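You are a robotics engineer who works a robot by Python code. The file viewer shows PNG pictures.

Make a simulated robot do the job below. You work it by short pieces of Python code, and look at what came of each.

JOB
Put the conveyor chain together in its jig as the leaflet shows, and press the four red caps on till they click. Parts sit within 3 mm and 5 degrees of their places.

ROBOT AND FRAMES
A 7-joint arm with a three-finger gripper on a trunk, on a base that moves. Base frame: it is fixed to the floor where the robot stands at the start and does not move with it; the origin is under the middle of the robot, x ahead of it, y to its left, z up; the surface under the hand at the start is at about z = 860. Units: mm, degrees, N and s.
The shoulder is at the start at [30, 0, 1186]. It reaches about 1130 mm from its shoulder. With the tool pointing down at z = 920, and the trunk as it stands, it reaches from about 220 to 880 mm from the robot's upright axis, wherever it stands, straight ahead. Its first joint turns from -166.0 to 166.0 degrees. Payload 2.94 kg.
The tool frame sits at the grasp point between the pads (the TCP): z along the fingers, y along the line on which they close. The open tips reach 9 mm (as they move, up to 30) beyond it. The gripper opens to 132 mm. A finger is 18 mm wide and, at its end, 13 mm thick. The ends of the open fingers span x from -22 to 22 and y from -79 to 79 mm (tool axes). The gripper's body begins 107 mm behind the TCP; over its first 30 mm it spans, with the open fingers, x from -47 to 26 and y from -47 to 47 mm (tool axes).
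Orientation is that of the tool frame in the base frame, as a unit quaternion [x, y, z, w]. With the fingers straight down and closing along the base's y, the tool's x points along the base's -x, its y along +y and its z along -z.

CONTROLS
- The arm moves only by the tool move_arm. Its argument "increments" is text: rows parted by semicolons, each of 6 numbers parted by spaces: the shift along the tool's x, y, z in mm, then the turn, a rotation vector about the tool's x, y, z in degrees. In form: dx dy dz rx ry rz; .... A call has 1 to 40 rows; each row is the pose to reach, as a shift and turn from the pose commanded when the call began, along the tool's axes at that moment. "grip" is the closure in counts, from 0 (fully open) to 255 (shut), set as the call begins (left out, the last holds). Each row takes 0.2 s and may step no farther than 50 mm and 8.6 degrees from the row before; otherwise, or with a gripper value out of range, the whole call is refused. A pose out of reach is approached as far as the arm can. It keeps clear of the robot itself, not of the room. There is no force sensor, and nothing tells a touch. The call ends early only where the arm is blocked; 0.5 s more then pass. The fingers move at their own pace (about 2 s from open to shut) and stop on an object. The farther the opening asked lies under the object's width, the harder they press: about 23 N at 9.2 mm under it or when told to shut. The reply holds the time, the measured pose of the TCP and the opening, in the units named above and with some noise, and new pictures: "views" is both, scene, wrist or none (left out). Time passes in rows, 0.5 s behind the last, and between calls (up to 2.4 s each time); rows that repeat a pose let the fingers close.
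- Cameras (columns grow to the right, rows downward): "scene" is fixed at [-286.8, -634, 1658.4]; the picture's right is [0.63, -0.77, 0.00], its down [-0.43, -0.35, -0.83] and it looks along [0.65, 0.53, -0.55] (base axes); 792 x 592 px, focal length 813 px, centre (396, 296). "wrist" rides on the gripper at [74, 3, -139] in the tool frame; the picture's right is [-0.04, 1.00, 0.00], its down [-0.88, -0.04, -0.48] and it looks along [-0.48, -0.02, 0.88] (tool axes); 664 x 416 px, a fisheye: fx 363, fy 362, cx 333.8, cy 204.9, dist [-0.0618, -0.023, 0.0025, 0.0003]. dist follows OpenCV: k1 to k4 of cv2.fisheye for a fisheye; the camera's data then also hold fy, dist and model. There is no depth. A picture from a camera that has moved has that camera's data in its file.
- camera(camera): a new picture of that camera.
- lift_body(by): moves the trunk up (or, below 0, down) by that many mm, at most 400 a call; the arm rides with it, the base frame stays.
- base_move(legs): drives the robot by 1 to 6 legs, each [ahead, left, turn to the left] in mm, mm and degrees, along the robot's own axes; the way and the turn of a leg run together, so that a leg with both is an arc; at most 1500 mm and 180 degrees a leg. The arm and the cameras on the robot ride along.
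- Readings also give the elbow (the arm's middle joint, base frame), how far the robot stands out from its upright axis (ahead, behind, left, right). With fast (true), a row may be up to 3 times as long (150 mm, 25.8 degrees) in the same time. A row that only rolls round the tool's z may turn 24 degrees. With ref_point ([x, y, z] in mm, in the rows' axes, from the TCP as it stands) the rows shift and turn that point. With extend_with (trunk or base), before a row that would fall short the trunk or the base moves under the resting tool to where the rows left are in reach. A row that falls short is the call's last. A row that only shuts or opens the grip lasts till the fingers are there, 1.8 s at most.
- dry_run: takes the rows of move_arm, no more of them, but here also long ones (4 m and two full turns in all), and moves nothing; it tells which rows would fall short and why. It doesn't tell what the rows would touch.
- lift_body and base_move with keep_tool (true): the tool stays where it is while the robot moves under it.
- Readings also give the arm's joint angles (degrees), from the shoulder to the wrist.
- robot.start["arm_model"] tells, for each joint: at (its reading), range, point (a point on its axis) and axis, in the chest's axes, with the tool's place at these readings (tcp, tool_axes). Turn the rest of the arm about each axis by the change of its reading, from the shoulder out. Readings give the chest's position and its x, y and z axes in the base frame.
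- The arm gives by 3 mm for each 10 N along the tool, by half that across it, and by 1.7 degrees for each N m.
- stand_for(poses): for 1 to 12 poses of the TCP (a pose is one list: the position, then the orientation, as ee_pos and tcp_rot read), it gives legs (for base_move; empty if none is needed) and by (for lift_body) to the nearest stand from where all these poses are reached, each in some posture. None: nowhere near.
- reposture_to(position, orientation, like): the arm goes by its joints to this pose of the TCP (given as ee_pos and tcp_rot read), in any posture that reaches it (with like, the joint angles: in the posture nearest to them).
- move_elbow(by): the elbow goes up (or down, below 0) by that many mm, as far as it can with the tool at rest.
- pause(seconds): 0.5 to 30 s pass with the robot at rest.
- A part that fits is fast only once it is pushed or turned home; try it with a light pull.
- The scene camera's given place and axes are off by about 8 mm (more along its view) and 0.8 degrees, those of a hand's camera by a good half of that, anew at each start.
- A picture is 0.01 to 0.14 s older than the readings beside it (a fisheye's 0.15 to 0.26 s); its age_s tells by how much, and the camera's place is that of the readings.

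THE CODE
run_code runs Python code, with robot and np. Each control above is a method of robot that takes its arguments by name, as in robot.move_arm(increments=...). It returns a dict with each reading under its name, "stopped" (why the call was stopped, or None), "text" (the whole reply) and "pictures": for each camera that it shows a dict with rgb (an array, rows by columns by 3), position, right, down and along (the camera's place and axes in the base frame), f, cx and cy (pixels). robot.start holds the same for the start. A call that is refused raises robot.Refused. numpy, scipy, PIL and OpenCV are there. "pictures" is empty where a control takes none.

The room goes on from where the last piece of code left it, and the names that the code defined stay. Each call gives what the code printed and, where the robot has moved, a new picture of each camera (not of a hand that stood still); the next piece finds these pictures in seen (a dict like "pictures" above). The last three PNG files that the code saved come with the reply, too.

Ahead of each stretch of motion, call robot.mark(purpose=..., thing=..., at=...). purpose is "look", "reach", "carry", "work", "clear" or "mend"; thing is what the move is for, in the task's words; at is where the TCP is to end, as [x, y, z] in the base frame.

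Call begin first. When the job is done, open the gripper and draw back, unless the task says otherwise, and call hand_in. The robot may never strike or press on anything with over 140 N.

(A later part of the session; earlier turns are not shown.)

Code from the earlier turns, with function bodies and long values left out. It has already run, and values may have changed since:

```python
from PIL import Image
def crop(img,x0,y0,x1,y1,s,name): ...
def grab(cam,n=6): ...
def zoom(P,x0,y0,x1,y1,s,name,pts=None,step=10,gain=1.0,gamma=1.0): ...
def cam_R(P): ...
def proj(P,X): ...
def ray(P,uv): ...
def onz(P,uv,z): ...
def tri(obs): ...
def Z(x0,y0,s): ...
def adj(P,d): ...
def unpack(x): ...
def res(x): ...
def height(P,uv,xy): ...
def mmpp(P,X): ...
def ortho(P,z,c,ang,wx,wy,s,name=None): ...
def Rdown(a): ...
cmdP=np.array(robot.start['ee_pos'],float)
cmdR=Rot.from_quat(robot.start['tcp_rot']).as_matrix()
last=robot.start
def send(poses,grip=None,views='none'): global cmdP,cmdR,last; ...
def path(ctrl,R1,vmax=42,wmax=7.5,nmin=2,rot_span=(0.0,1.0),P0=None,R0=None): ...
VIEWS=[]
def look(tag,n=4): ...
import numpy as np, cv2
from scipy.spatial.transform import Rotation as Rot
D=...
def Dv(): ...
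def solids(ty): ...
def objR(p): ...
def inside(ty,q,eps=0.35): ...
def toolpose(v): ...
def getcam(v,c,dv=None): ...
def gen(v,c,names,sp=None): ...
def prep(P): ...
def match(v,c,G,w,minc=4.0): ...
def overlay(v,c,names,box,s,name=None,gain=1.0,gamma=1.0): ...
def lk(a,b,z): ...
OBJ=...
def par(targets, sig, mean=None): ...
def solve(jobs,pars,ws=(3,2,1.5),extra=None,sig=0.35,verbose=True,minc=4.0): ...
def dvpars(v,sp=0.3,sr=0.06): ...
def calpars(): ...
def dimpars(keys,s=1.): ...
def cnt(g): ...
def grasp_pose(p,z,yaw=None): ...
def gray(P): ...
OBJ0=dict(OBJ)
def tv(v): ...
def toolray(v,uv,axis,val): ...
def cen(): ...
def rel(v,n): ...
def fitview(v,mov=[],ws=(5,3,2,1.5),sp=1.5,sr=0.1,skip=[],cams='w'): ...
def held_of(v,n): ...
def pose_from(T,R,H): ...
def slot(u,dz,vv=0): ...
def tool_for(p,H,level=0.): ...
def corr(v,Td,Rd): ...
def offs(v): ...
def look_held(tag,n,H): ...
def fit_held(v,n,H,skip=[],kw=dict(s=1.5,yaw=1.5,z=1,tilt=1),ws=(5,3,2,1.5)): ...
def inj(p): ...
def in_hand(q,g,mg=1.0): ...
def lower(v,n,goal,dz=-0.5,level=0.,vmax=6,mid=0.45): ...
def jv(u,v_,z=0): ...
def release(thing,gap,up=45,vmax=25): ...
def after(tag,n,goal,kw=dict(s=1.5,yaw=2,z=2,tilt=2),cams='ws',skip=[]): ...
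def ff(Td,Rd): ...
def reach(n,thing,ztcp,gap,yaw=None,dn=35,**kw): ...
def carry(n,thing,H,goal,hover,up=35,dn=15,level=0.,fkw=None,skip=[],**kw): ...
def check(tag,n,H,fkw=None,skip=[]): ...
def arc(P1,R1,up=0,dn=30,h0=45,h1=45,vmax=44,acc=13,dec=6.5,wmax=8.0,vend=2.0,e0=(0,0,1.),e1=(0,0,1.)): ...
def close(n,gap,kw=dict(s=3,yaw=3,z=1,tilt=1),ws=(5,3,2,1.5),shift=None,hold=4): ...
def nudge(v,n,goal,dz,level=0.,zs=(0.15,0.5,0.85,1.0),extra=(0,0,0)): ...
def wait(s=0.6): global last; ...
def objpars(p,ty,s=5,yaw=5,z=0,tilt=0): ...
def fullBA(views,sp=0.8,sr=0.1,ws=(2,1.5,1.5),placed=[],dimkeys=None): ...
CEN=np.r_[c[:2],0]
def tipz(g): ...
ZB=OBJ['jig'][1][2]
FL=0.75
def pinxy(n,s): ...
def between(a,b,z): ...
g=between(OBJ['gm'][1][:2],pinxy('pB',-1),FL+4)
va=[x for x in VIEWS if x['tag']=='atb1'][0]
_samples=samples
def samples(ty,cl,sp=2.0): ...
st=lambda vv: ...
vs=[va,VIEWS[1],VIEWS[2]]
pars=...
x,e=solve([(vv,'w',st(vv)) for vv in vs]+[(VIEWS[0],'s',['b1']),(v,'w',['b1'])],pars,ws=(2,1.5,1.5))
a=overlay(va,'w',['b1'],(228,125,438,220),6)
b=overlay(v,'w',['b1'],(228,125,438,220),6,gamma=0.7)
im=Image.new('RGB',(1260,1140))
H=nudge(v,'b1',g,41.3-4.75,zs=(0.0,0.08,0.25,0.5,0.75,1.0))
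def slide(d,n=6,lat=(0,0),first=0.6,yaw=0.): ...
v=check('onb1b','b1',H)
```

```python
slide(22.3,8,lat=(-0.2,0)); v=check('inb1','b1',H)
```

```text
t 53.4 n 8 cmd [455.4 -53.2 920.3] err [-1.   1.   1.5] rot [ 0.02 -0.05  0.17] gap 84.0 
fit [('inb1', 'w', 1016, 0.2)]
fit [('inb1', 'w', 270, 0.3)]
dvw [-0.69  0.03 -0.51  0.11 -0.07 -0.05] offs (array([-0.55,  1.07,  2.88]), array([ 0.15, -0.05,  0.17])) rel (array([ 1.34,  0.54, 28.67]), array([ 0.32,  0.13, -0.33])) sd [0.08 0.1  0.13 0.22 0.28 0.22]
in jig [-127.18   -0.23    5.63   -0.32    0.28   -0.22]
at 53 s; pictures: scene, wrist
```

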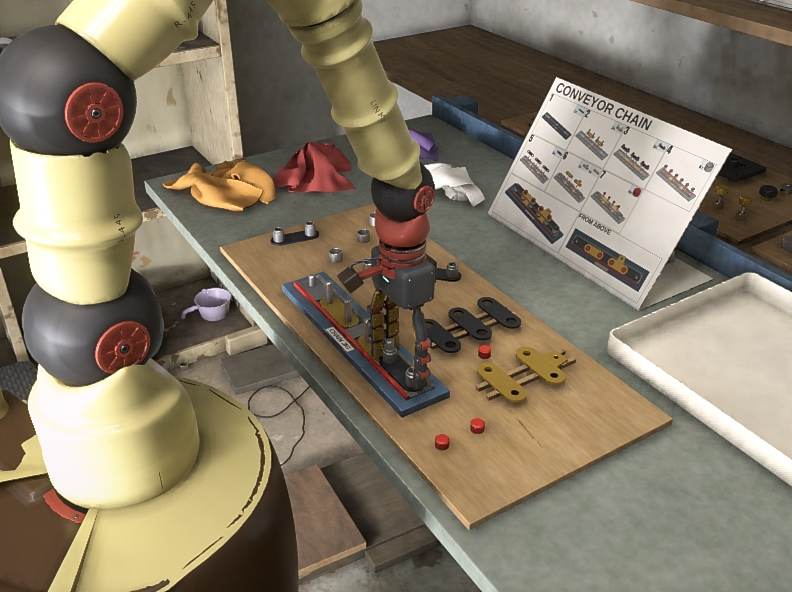

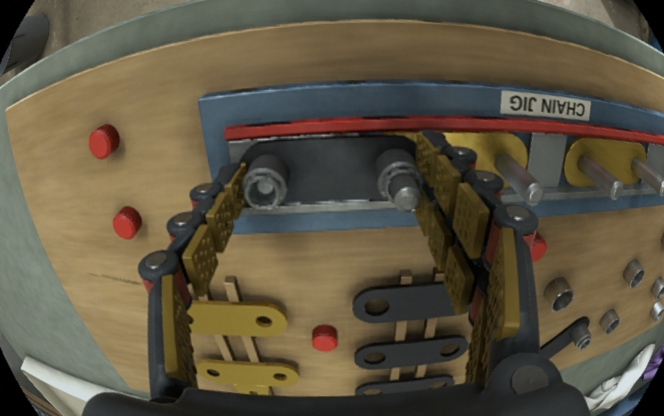

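```python
release('first bush link',100,up=50)
v=after('relb1','b1',g)
def refit(v,names,kw=dict(s=1,yaw=1,z=0,tilt=0),cams='w'):
    pars=dvpars(v,1.5,0.1)
    for n in names:
        OBJ[n]=(OBJ[n][0],OBJ[n][1].copy()); v['objs'][n]=OBJ[n]; pars+=objpars(OBJ[n][1],OBJ[n][0],**kw)
    solve([(v,'w',list(OBJ))]+([(v,'s',names)] if 's' in cams else []),pars,ws=(2,1.5,1.5))
    for n in names: print(n,inj(OBJ[n][1]))
refit(v,['pA','pB'])
overlay(v,'w',list(OBJ),(190,70,660,230),3,'a.png');
```

```text
t 55.3 n 3 cmd [455.4 -53.2 970.3] err [1.2 1.  1.5] rot [-0.   -0.16  0.17] gap 99.7 
fit [('relb1', 'w', 1376, 0.17)]
fit [('relb1', 'w', 271, 0.26), ('relb1', 's', 127, 0.19)]
offs (array([0.22, 1.31, 1.55]), array([ 0.06, -0.36,  0.17])) b1 [-127.06   -0.29    4.58   -0.46    0.03   -0.23] sd [0.08 0.06 0.12 0.17 0.21 0.26]
fit [('relb1', 'w', 1636, 0.19)]
pA [64.01 -0.58  0.84 -0.1   0.    0.  ]
pB [-63.4   -0.71   0.68  -0.08   0.     0.  ]
at 55 s; pictures: scene, wrist, a.png
```

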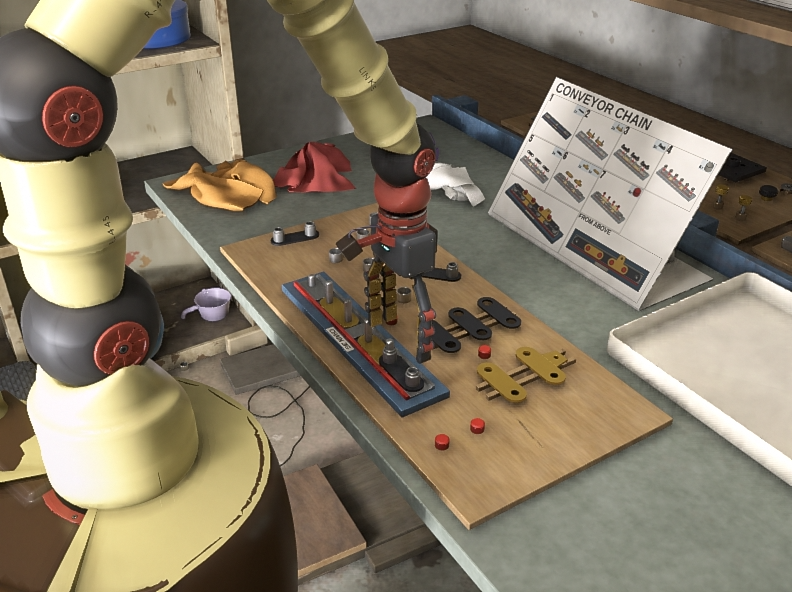

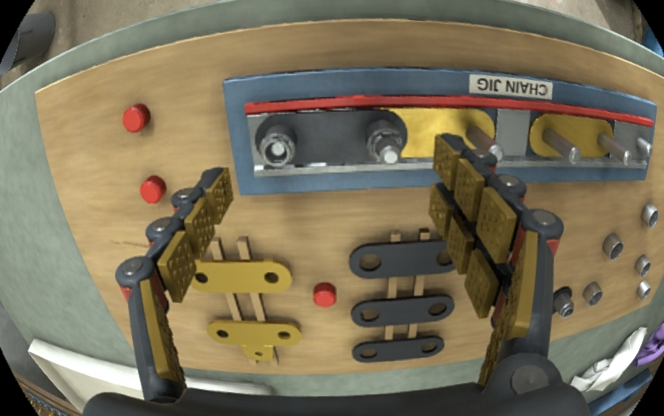

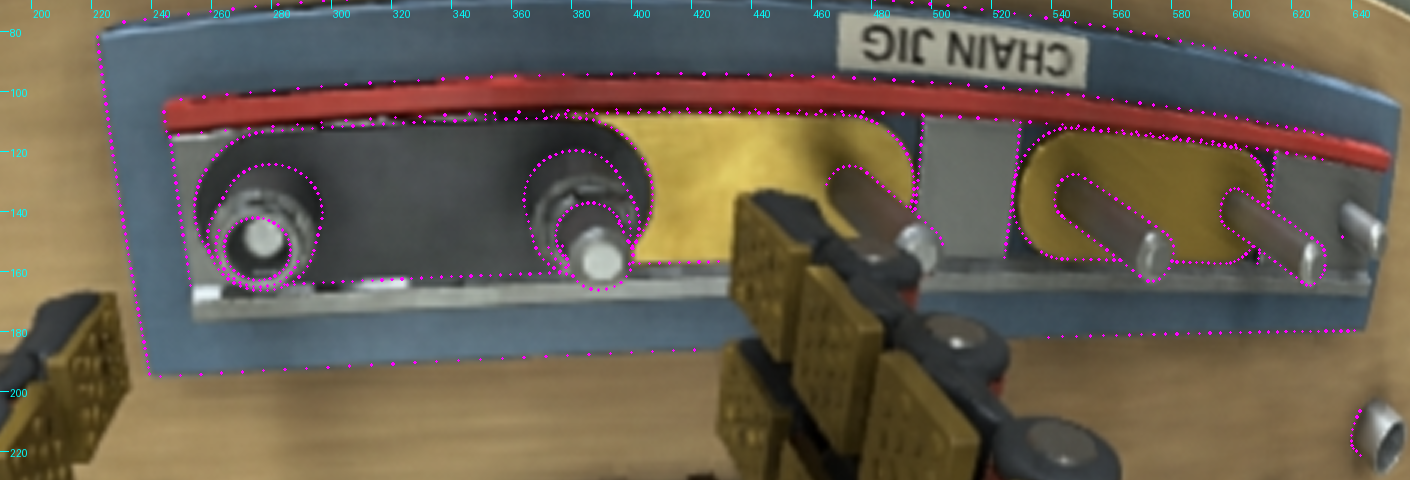

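```python
def clearance(xy,yaw,gap,excl=[],th=13.5):
    Rd=Rdown(yaw); out=[]
    for n,(ty,p) in OBJ.items():
        if n in excl or ty=='peg': continue
        a=np.linspace(0,2*np.pi,60)
        if ty in('cap','roller'): r=D['cr'] if ty=='cap' else D['rR']; q=np.stack([r*np.cos(a),r*np.sin(a)],1)
        elif ty=='jig': q=np.array([(u,s*D['jw']) for u in np.arange(-194,195,3) for s in(-1,1)]+[(s*194,w_) for w_ in np.arange(-41,42,3) for s in(-1,1)])
        else: q=np.vstack([np.stack([np.sign(np.cos(a))*31.75+17*np.cos(a),17*np.sin(a)],1)]+[[(u,s*17) for u in np.arange(-31,32,2) for s in(-1,1)]]+([[(u,-44) for u in np.arange(-14,15,2)]+[(s*16,w_) for w_ in np.arange(-44,-16,2) for s in(-1,1)]] if ty=='tab' else []))
        w=(np.c_[q,np.zeros(len(q))]@objR(p).T+p[:3]-np.r_[xy,p[2]])@Rd
        d=min(np.hypot(np.maximum(np.abs(w[:,0])-wx,0),np.maximum(np.abs(w[:,1]-s*(gap/2+th/2))-th/2,0)).min() for s,wx in((1,22),(-1,9)))
        if d<20: out.append((n,round(float(d),1)))
    return out
for n in('b2','b3'):
    for gp in(100,96): print(n,gp,clearance(OBJ[n][1][:2],OBJ[n][1][3],gp,[n]))
for n in('r1','r2','r3','r4','r5','r6','c1','c2','c3','c4'): print(n,np.round(OBJ[n][1][:2],1),clearance(OBJ[n][1][:2],71.2,42 if n[0]=='r' else 36,[n,'b2','b3']))
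Ps=getcam(VIEWS[0],'s'); print([np.round(onz(Ps,np.array(q,float),865)) for q in[(488,213),(639,310)]])
for n in('b2','b3','r6'):
    Td,Rd=grasp_pose(OBJ[n][1],904,None if n[0]=='b' else 71.2); d=cmdR.T@(Td-cmdP); rv=np.degrees(Rot.from_matrix(cmdR.T@Rd).as_rotvec())
    print(n,robot.dry_run(increments=' '.join('%.1f'%x for x in np.r_[d,rv]))['text'])
```

```text
b2 100 [('r3', 1.9)]
b2 96 [('r3', 3.1)]
b3 100 []
b3 96 []
r1 [631.1  84.7] []
r2 [668.2 194.1] [('r4', 19.7)]
r3 [734.2 171.6] []
r4 [655.4 265.7] []
r5 [743.5 274.1] []
r6 [811.6 300.1] []
c1 [565.3  58.6] [('jig', 7.1), ('i1', 17.8)]
c2 [ 587.2 -111.2] [('i1', 0.7), ('i2', 0.0), ('o1', 3.6)]
c3 [ 440.4 -197.4] []
c4 [ 383.7 -178. ] []
[array([1007.,  159.,  865.]), array([ 872., -240.,  865.])]
b2 every row is in reach
b3 every row is in reach
r6 every row is in reach
at 55 s; pictures: scene, wrist
```

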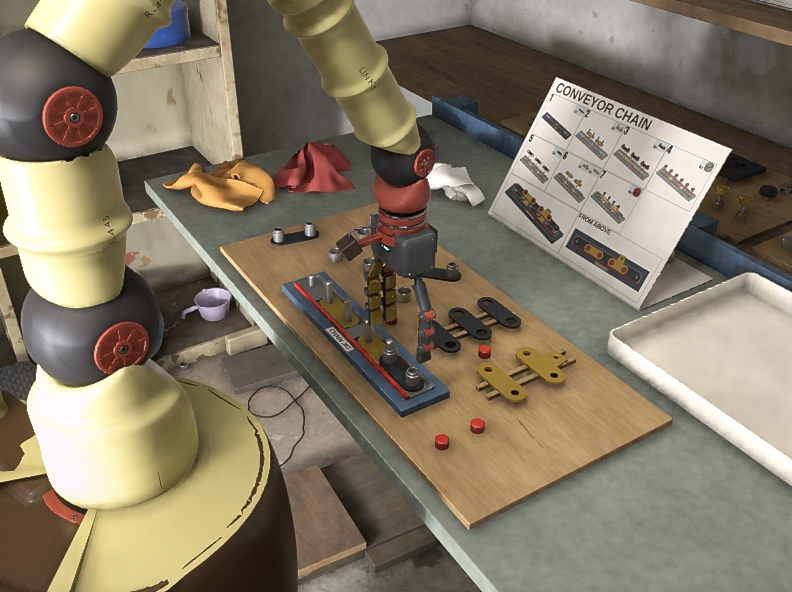

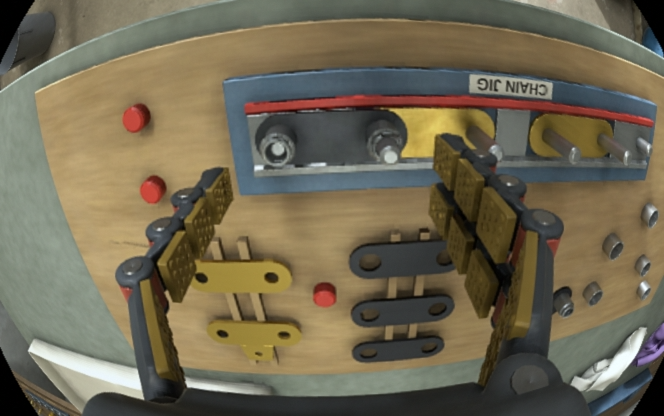

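```python
OFFP=np.array([-1.0,1.2,1.8])
v=reach('b2','second bush link',ZB+7+tipz(84)+21,95,dn=8,h0=15,h1=30)
refit(v,['b2','r3'])
print(rel(v,'b2'),clearance(OBJ['b2'][1][:2],OBJ['b2'][1][3],95,['b2']))
overlay(v,'w',list(OBJ),(200,90,560,290),3,'a.png');
```

```text
t 58.4 n 13 cmd [732.1  91.4 923.3] err [-2.5 -1.7  2.6] rot [-0.03 -0.32 -0.18] gap 94.5 
fit [('atb2', 'w', 843, 0.27)]
offs (array([-3.2 , -0.16,  2.74]), array([-0.18, -0.16, -0.08])) rel (array([-2.57,  0.71, 50.34]), array([ 0.08,  0.02, -0.35]))
fit [('atb2', 'w', 842, 0.25)]
b2 [  98.03 -216.55  -13.24   41.58    0.      0.  ]
r3 [ 174.25 -194.22  -13.24  -71.19    0.      0.  ]
(array([-2.52,  0.65, 50.25]), array([ 0.18,  0.05, -0.29])) [('r3', 3.7)]
at 58 s; pictures: scene, wrist, a.png
```

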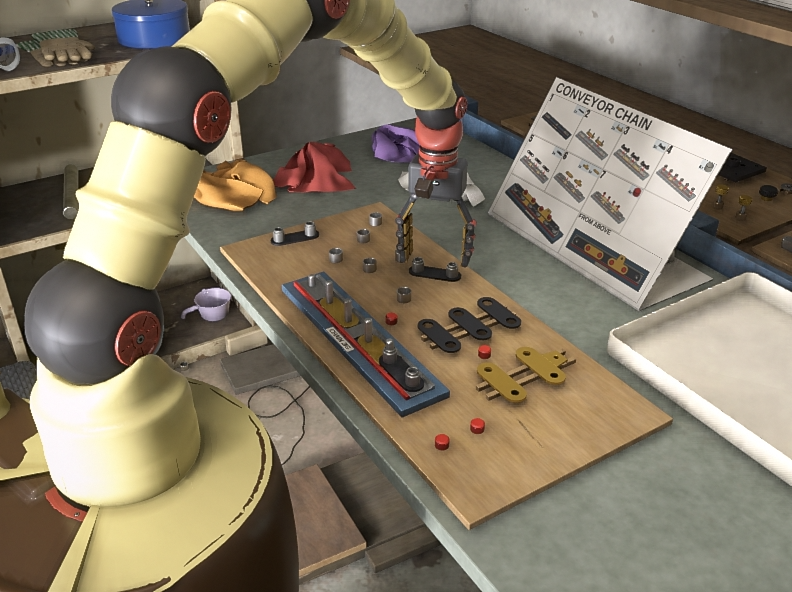

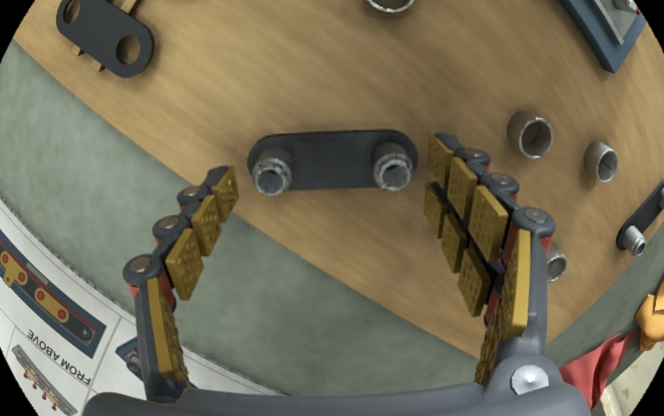

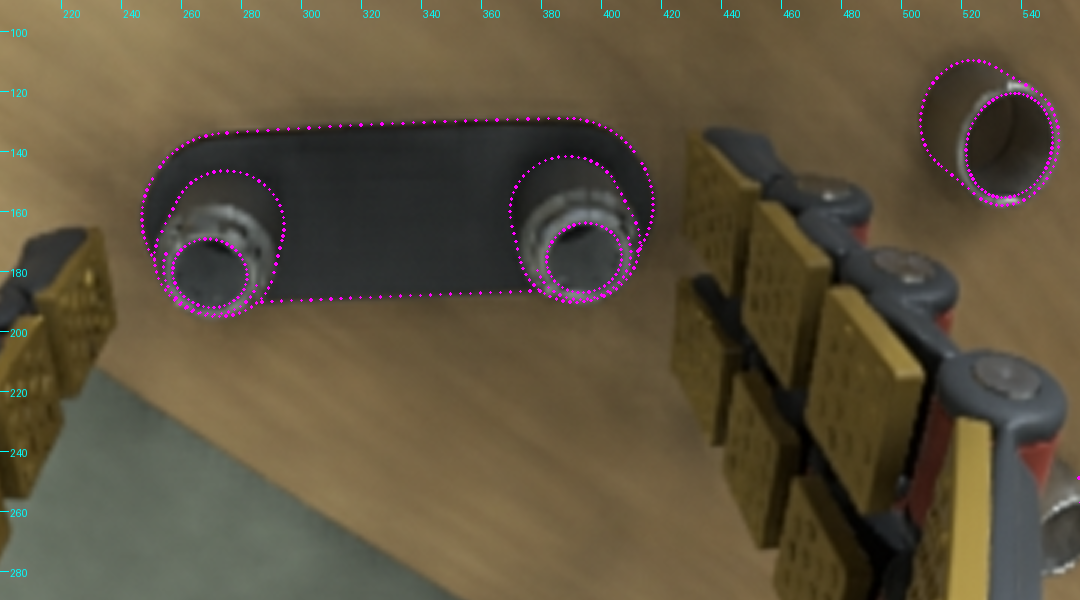

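```python
def descend(v,n,zrel,k=0.75,N=5,yaw=None,bias=(0,0)):
    p=OBJ[n][1]; Td,Rd=grasp_pose(p,p[2]+zrel,yaw); Td=Td+Rd@np.r_[bias,0]; Pc,Rc=corr(v,Td,Rd)
    Pc[:2]=cmdP[:2]+k*(Pc[:2]-cmdP[:2]); u=np.arange(1,N+1)/N; e=0.6*(3*u**2-2*u**3)+0.4*u; P0=cmdP.copy()
    send([(np.r_[P0[:2]+(Pc[:2]-P0[:2])*(0.7 if i==0 else 1),P0[2]+(Pc[2]-P0[2])*q],Rc) for i,q in enumerate(e)])
    v=look('at'+n); v['objs']=dict(OBJ); solve([(v,'w',list(OBJ))],dvpars(v,1.5,0.1),ws=(5,3,2,1.5)); print('offs',offs(v),'rel',rel(v,n)); return v
v=descend(v,'b2',28.0,k=0.7,N=4)
```

```text
t 59.8 n 4 cmd [733.5  92.4 901. ] err [-0.4  1.   1.8] rot [-0.05  0.01  0.22] gap 94.5 
fit [('atb2', 'w', 794, 0.26)]
offs (array([-0.63,  0.48,  2.11]), array([-0.08,  0.2 ,  0.22])) rel (array([ 1.77,  0.29, 27.47]), array([-0.29,  0.27,  0.18]))
at 60 s; pictures: scene, wrist
```

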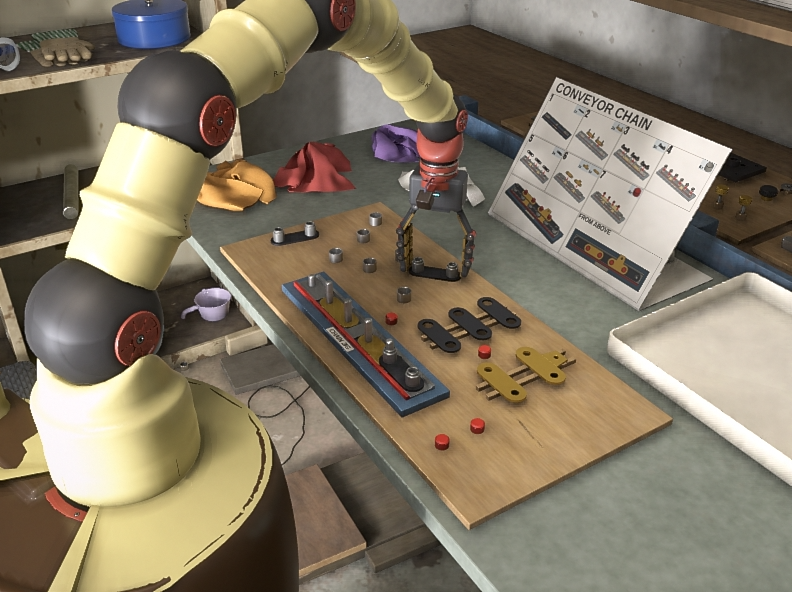

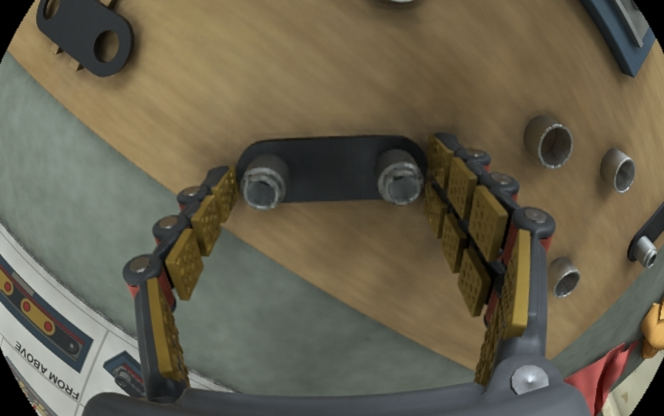

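```python
v,H=close('b2',74,shift=(1.2,0,-0.4),hold=4)
g=between(pinxy('pB',1),pinxy('pA',-1),FL+4); print(inj(g))
if 80<last['finger_gap']<87:
    H=(H[0]*[1,0,1]+[0,CEN[1]+0.6,0],H[1])
    v=carry('b2','second bush link',H,g,41+3.5,up=25,dn=16,h0=45,h1=25)
    overlay(v,'w',list(OBJ),(120,70,540,230),3,'a.png');
```

```text
t 60.7 n 4 cmd [732.4  91.9 901.4] err [-0.1 -0.6  1.8] rot [-0.18  0.1   0.22] gap 83.5 
fit [('gripb2', 'w', 471, 0.21)]
fit [('gripb2', 'w', 297, 0.27)]
offs (array([-0.82, -0.23,  2.05]), array([-0.2 ,  0.25,  0.22])) rel (array([ 0.41,  0.65, 27.14]), array([-0.34,  0.35, -0.15])) moved [-0.21 -0.37  0.66 -0.05  0.21  0.11]
span 63.9
[ 0.31 -0.64  4.75  0.2   0.    0.  ]
t 63.6 n 12 cmd [496.4  67.4 963.5] err [ 0.5 -0.1  1.5] rot [-0.11 -0.24  0.07] gap 83.5 
fit [('hovb2', 'w', 1634, 0.19)]
fit [('hovb2', 'w', 307, 0.3)]
dvw [ 1.81  1.51  0.27  0.22 -0.25 -0.14] offs (array([1.54, 0.58, 1.24]), array([-0.14,  0.02,  0.13])) rel (array([ 0.42,  0.61, 27.25]), array([-0.31,  0.18,  0.15])) sd [0.08 0.09 0.13 0.18 0.26 0.18]
in jig [ 0.41 -3.26 48.58  0.37 -0.49 -0.06]
at 64 s; pictures: scene, wrist, a.png
```

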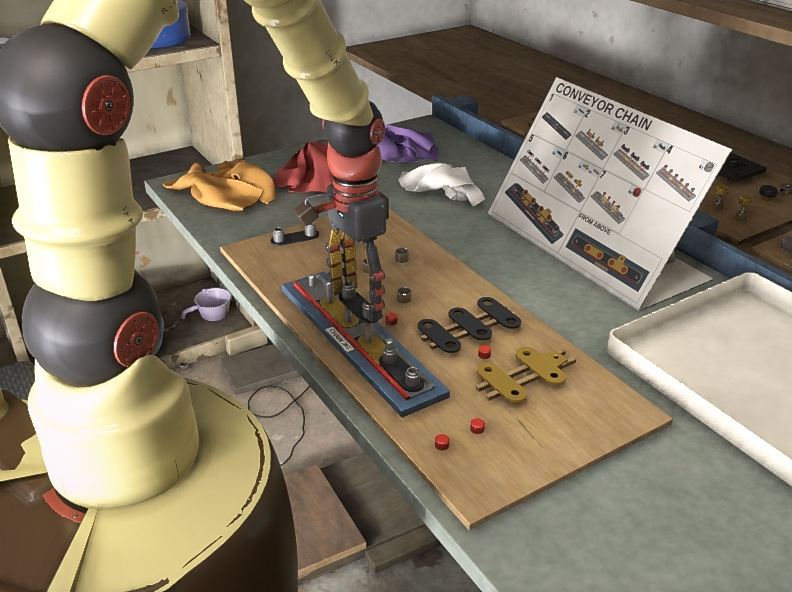

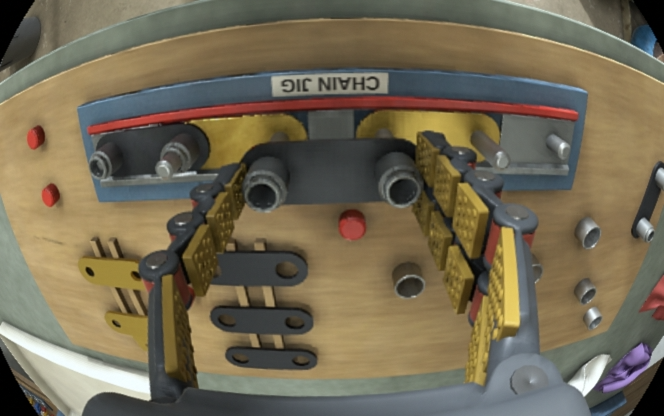

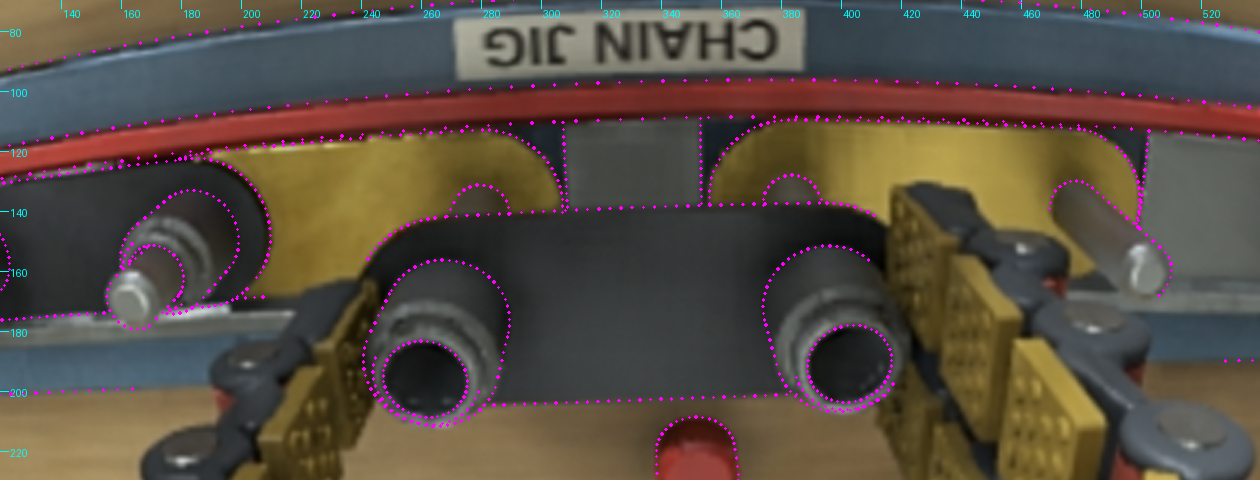

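```python
wait(0.7); v=check('hovb2b','b2',H)
```

```text
t 64.3 err [ 0.1 -0.3  1.2] gap 83.5
fit [('hovb2b', 'w', 1616, 0.18)]
fit [('hovb2b', 'w', 311, 0.29)]
dvw [ 0.85  1.01 -0.11  0.15 -0.09 -0.07] offs (array([ 0.61, -0.  ,  1.16]), array([-0.01, -0.06,  0.11])) rel (array([ 0.4 ,  0.61, 27.36]), array([-0.32,  0.16,  0.14])) sd [0.08 0.09 0.13 0.18 0.26 0.18]
in jig [-0.37 -2.6  48.4   0.34 -0.34 -0.12]
at 64 s; pictures: scene, wrist
```

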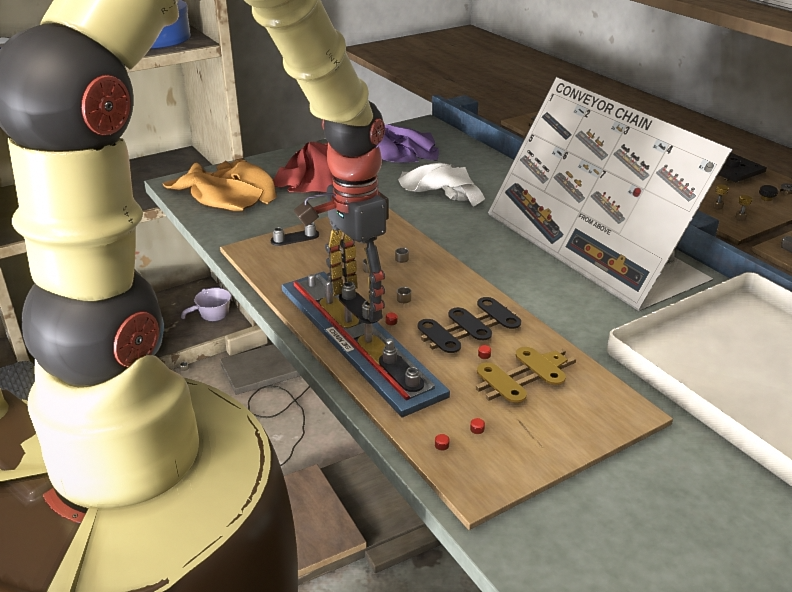

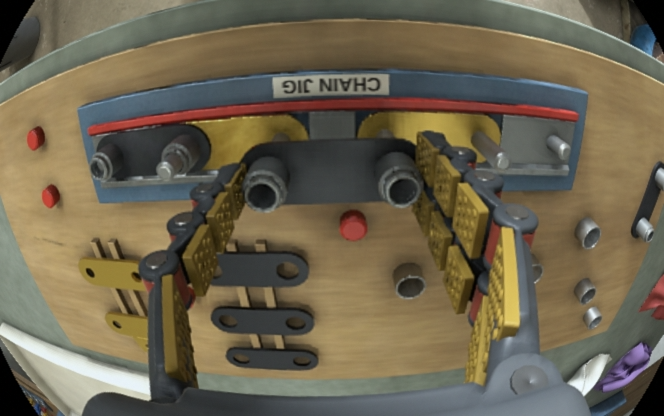

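```python
MEAN=np.array([-0.5,1.0])
def blend(v,k=0.5): return np.r_[k*(offs(v)[0][:2]-MEAN),0]
H=nudge(v,'b2',g,40.8-4.75,zs=(0.0,0.08,0.25,0.5,0.75,1.0),extra=blend(v)); v=check('onb2','b2',H)
```

```text
t 65.7 n 6 cmd [495.4  68.1 955.9] err [1.1 0.7 1. ] rot [-0.27 -0.25  0.2 ] gap 83.5 
fit [('onb2', 'w', 1516, 0.19)]
fit [('onb2', 'w', 302, 0.28)]
dvw [ 1.19  1.32 -1.62  0.11 -0.13 -0.1 ] offs (array([-0.42,  0.96,  2.67]), array([-0.24, -0.08,  0.24])) rel (array([ 0.42,  0.58, 27.32]), array([-0.32,  0.12,  0.23])) sd [0.08 0.09 0.13 0.18 0.26 0.18]
in jig [ 0.45 -0.07 42.35  0.33 -0.49 -0.06]
at 66 s; pictures: scene, wrist
```

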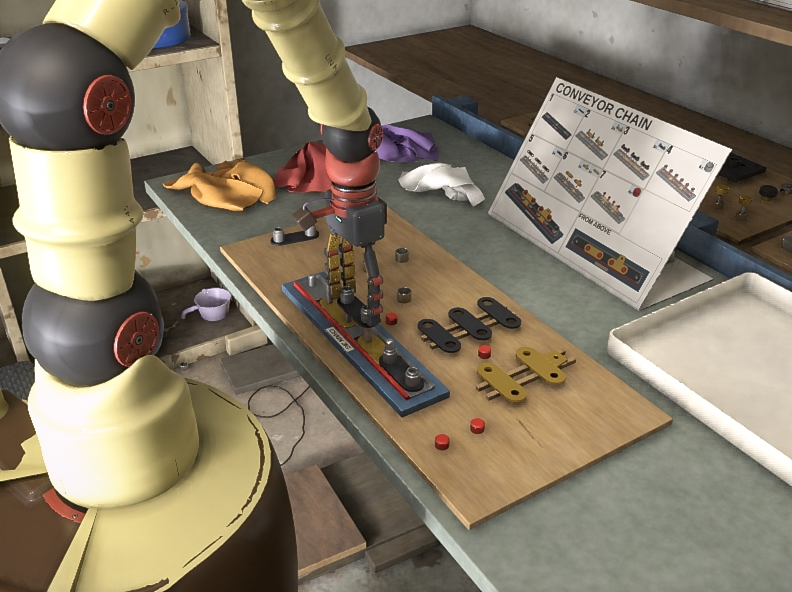

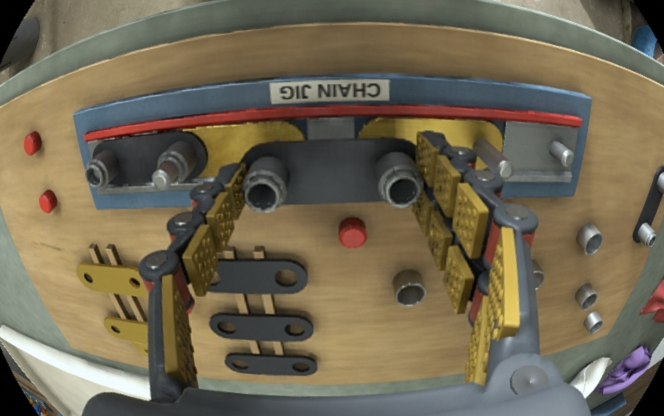

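```python
def slide(d,n=6,lat=(0,0),first=0.6,yaw=0.):
    P0=cmdP.copy(); R0=cmdR.copy(); u=np.arange(1,n+1)/n; e=0.9*(3*u**2-2*u**3)+0.1*u
    send([(P0+jv(lat[0],lat[1])*(first if i==0 else 1)-[0,0,d*k],Rot.from_euler('z',yaw,degrees=True).as_matrix()@R0) for i,k in enumerate(e)])
slide(36.6,9,lat=(0,-0.2)); v=check('inb2','b2',H)
```

```text
t 67.7 n 9 cmd [495.6  68.1 919.3] err [-1.6  0.1  2.2] rot [-0.16 -0.27  0.2 ] gap 83.5 
fit [('inb2', 'w', 1428, 0.18)]
fit [('inb2', 'w', 196, 0.38)]
dvw [ 0.63  0.94 -0.6   0.07 -0.08 -0.  ] offs (array([-1.67,  1.17,  3.59]), array([-0.13, -0.12,  0.18])) rel (array([ 0.19,  0.62, 27.78]), array([-0.19,  1.21, -0.23])) sd [0.11 0.12 0.14 0.27 0.34 0.3 ]
in jig [ 0.35  0.76  6.21  0.4  -0.28 -1.28]
at 68 s; pictures: scene, wrist
```

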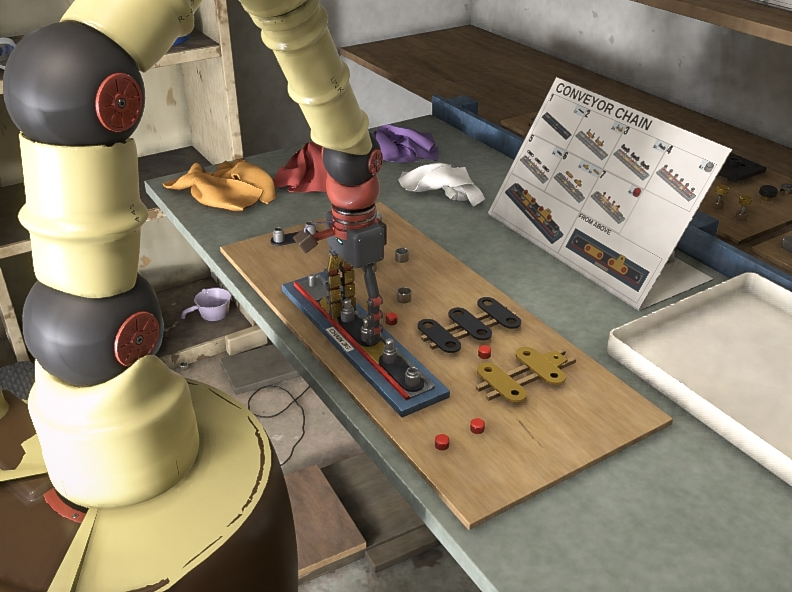

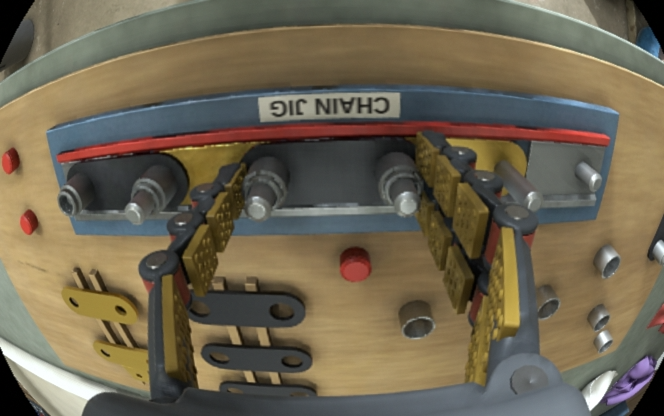

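```python
P0=cmdP.copy(); send([(P0+jv(0,-0.9,-0.4),cmdR),(P0+jv(0,-0.9,-1.0),cmdR)])
release('second bush link',100,up=50)
v=after('relb2','b2',g)
refit(v,['pA','pB','b1'])
overlay(v,'w',list(OBJ),(100,70,570,230),3,'a.png');
```

```text
t 68.2 n 2 cmd [496.4  67.8 918.3] err [-2.3  0.3  3. ] rot [-0.03 -0.17  0.09] gap 83.5 
t 70.4 n 3 cmd [496.4  67.8 968.3] err [-2.5  3.6  0.2] rot [-0.01 -0.06  0.09] gap 100.0 
fit [('relb2', 'w', 1603, 0.18)]
fit [('relb2', 'w', 250, 0.27), ('relb2', 's', 105, 0.17)]
offs (array([-1.27,  3.51, -0.18]), array([0.03, 0.08, 0.26])) b2 [ 0.68  0.18  4.76  0.2  -0.27 -0.18] sd [0.08 0.06 0.14 0.19 0.21 0.31]
fit [('relb2', 'w', 1841, 0.17)]
pA [63.78 -0.34  0.84 -0.84  0.    0.  ]
pB [-63.16  -0.17   0.68   0.53   0.     0.  ]
b1 [-126.79   -0.2     4.58   -0.39    0.03   -0.23]
at 70 s; pictures: scene, wrist, a.png
```

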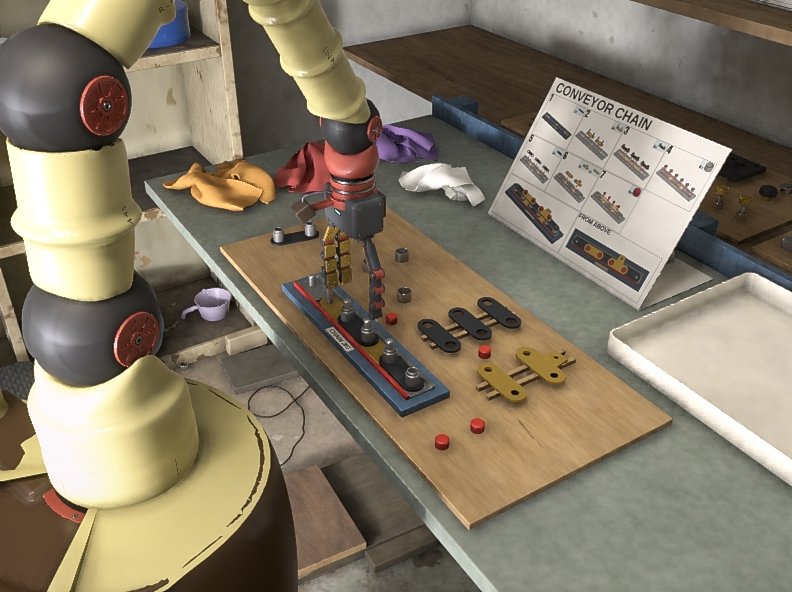

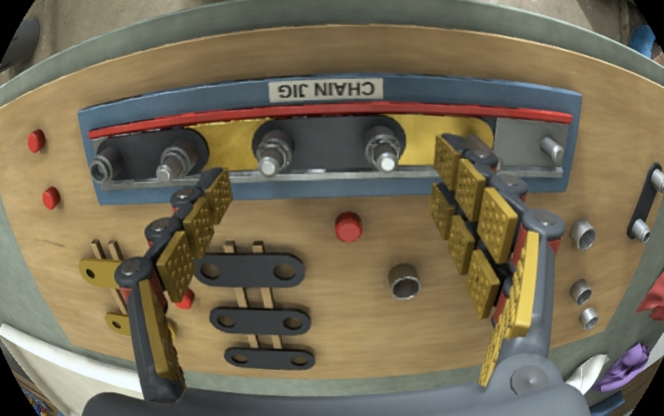

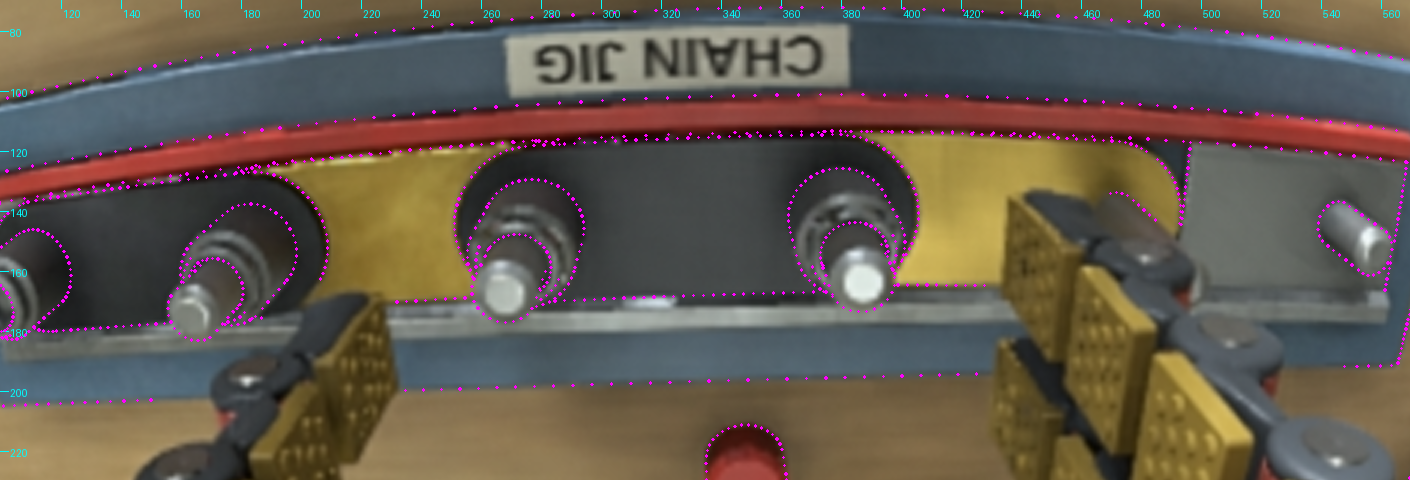

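```python
OFFP=np.array([-0.9,0.8,1.8])
v=reach('b3','third bush link',ZB+6.7+tipz(84),None,dn=30,h0=20,h1=35,vend=1.0)
```

```text
t 74.3 n 17 cmd [666.  381.1 902. ] err [-0.2 -2.5  1.2] rot [-0.3  -0.19 -0.15] gap 100.0 
fit [('atb3', 'w', 617, 0.3)]
offs (array([-0.59, -2.05,  2.69]), array([-0.21, -0.05, -0.05])) rel (array([-2.52,  1.71, 28.97]), array([ 0.06,  0.31, -0.17]))
at 74 s; pictures: scene, wrist
```

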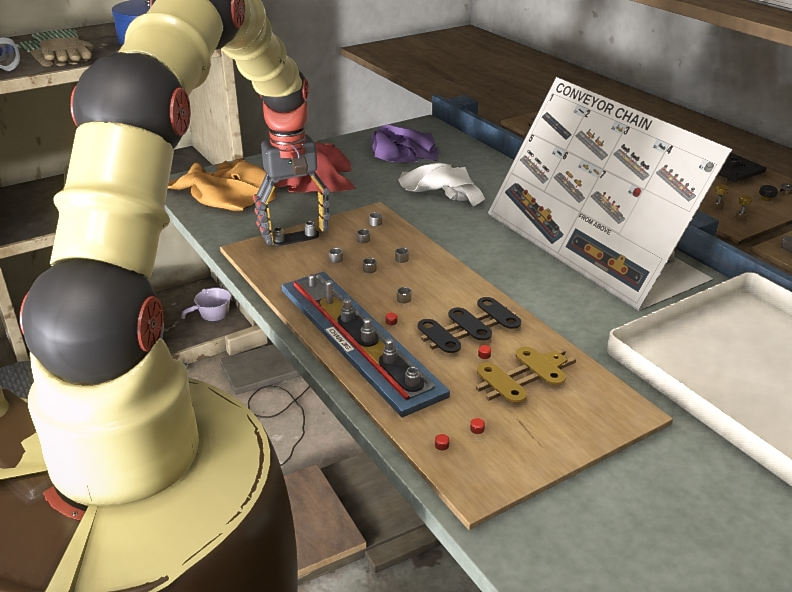

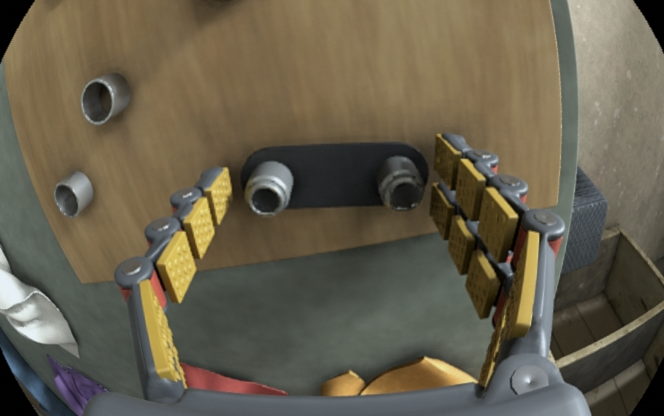

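```python
v,H=close('b3',74,shift=(-1.5,0.7,0.2),hold=4)
g=between(pinxy('pA',1),OBJ['gp'][1][:2],FL+4); print(inj(g))
if 80<last['finger_gap']<87:
    H=(H[0]*[1,0,1]+[0,CEN[1]+0.6,0],H[1])
    Td,Rd=tool_for(g+[0,0,44.5,0,0,0],H); robot.mark(purpose='carry',thing='third bush link',at=[float(a) for a in Td-[0,0,44.5]])
    send(arc(*ff(Td,Rd),up=25,dn=16,h0=45,h1=25,vend=1.0)); wait(0.5); v=check('hovb3','b3',H)
    overlay(v,'w',list(OBJ),(120,70,540,230),3,'a.png');
```

```text
t 75.1 n 4 cmd [666.1 382.7 901.8] err [-1.7 -0.8  0.8] rot [-0.16  0.03  0.1 ] gap 83.9 
fit [('gripb3', 'w', 264, 0.25)]
fit [('gripb3', 'w', 305, 0.32)]
offs (array([-1.46, -1.69,  1.84]), array([-0.04,  0.2 , -0.05])) rel (array([-1.42, -0.21, 27.94]), array([-0.4 ,  0.67,  0.61])) moved [ 0.27  0.22 -0.01 -0.45  0.11 -0.61]
span 63.24
[127.15  -0.56   4.75   0.44   0.     0.  ]
t 79.1 n 17 cmd [535.4 188.5 964.3] err [-0.2  1.3  1. ] rot [ 0.04 -0.03  0.02] gap 73.2 
t 79.6 err [-0.2  1.4  0.9] gap 73.2
fit [('hovb3', 'w', 1298, 0.2)]
fit [('hovb3', 'w', 50, 0.51)]
dvw [-1.38  1.22  0.98  0.18 -0.01 -0.08] offs (array([0.13, 0.66, 1.61]), array([ 0.04, -0.08,  0.11])) rel (array([-1.45,  0.26, 27.65]), array([-1.85,  0.57,  0.31])) sd [0.35 0.23 0.43 0.65 0.77 0.66]
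in jig [126.96  -1.64  49.35  -0.9   -0.58  -0.48]
at 80 s; pictures: scene, wrist, a.png
```

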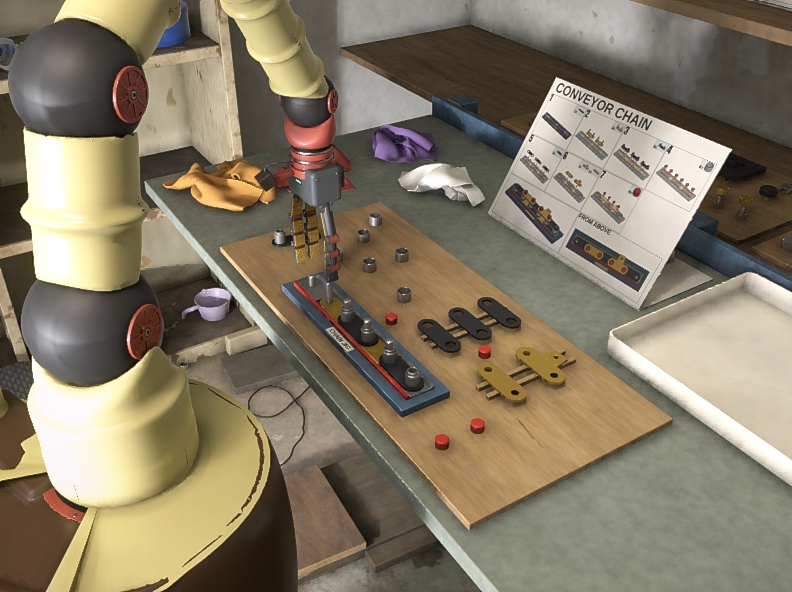

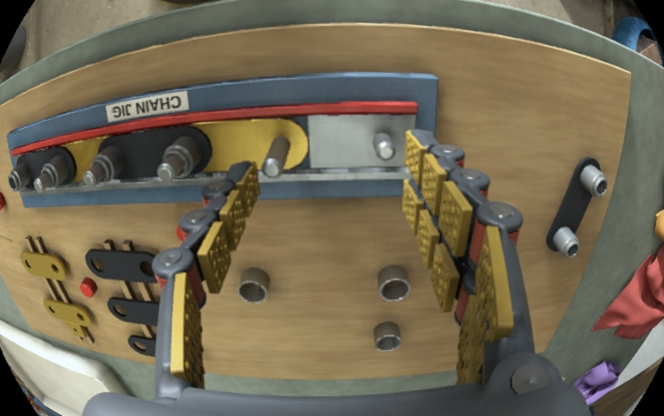

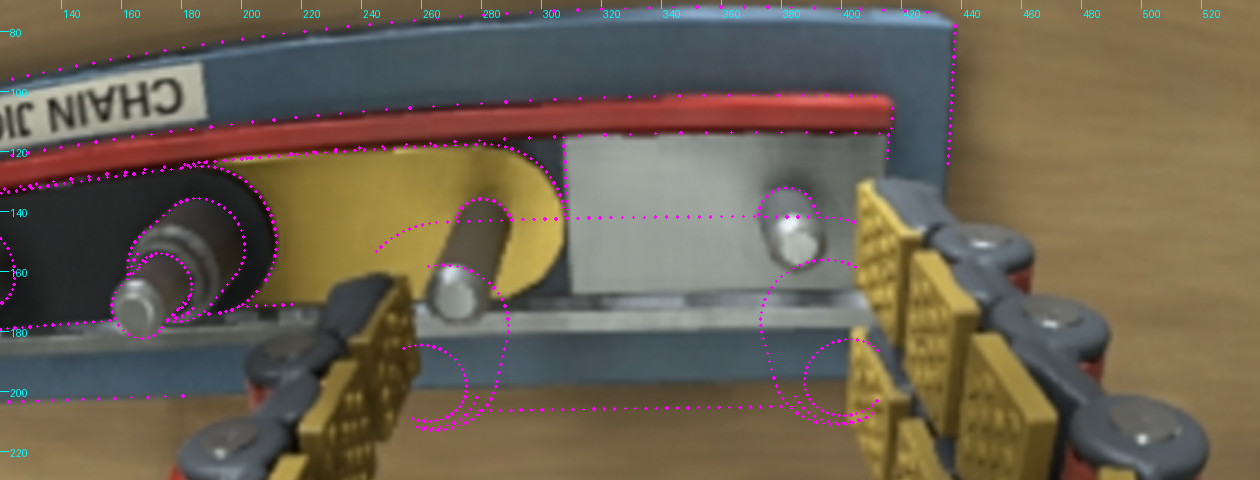

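```python
old=OBJ['b3'][1].copy()
Pw=getcam(v,'w')
a_=onz(Pw,np.array([600.5,187.]),ZB+26); b_=onz(Pw,np.array([572.,249.]),ZB+26); m=(a_+b_)/2; d=a_-b_
OBJ['b3']=('bush',np.array([m[0],m[1],ZB,np.degrees(np.arctan2(d[1],d[0])),0,0])); v['objs']=dict(OBJ)
solve([(v,'w',[m for m in OBJ if m!='b3'])],dvpars(v,1.5,0.1),ws=(3,2,1.5))
solve([(v,'w',['b3']),(v,'s',['b3'])],objpars(OBJ['b3'][1],'bush'),ws=(4,3,2,1.5)); print(np.round(old,1),np.round(OBJ['b3'][1],1),np.linalg.norm(d))
vg=[x for x in VIEWS if x['tag']=='gripb3'][0]
a=zoom(vg['w'],200,110,470,250,3.3,None); b=overlay(v,'w',['b3'],(530,140,630,270),4); c=zoom(vg['s'],250,190,340,255,7,None)
im=Image.new('RGB',(1300,980)); im.paste(a,(0,0)); im.paste(b,(895,0)); im.paste(c,(0,470)); im.save('a.png')
```

```text
fit [('hovb3', 'w', 1395, 0.21)]
fit [('hovb3', 'w', 211, 0.14), ('hovb3', 's', 52, 0.2)]
[665.1 381.6 875.7 151.7   0.    0. ] [661.9 374.5 875.7 149.6   0.    0. ] 62.388725359861084
at 80 s; pictures: a.png
```

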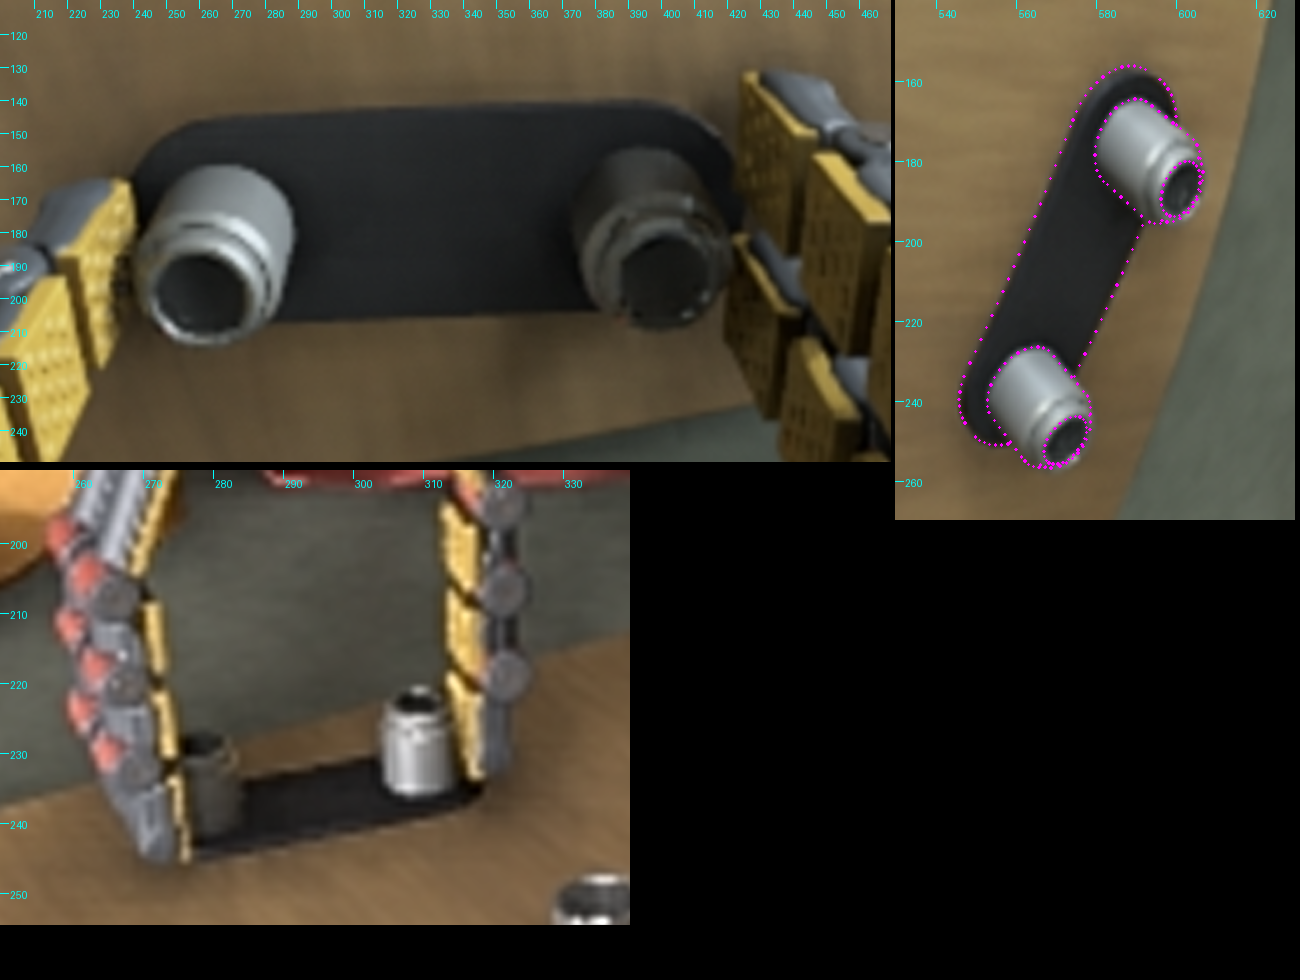

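```python
def reach(n,thing,ztcp,gap,yaw=None,dn=35,purpose='reach',off=(0,0,0),**kw):
    Td,Rd=grasp_pose(OBJ[n][1],ztcp,yaw); Pc,Rc=ff(Td-np.array(off,float),Rd)
    robot.mark(purpose=purpose,thing=thing,at=[float(a) for a in Td])
    kw.setdefault('h0',15); kw.setdefault('vend',1.0)
    send(arc(Pc,Rc,dn=dn,**kw),grip=None if gap is None else cnt(gap))
    v=look('at'+n); v['objs']=dict(OBJ); solve([(v,'w',list(OBJ))],dvpars(v,1.5,0.1),ws=(5,3,2,1.5))
    print('offs',offs(v),'rel',rel(v,n)); return v
v=reach('b3','third bush link',ZB+6.3+tipz(84),100,dn=30,h0=20,h1=30,purpose='mend',off=(-0.3,-2.4,0))
```

```text
t 83.2 n 16 cmd [663.1 376.4 901.6] err [-2.8  0.1  1.7] rot [ 0.01 -0.26 -0.37] gap 100.6 
fit [('atb3', 'w', 652, 0.33)]
offs (array([-2.1 ,  0.26,  2.58]), array([-0.15, -0.1 , -0.29])) rel (array([ 1.02, -1.63, 28.49]), array([ 0.29,  0.24, -0.19]))
at 83 s; pictures: scene, wrist
```

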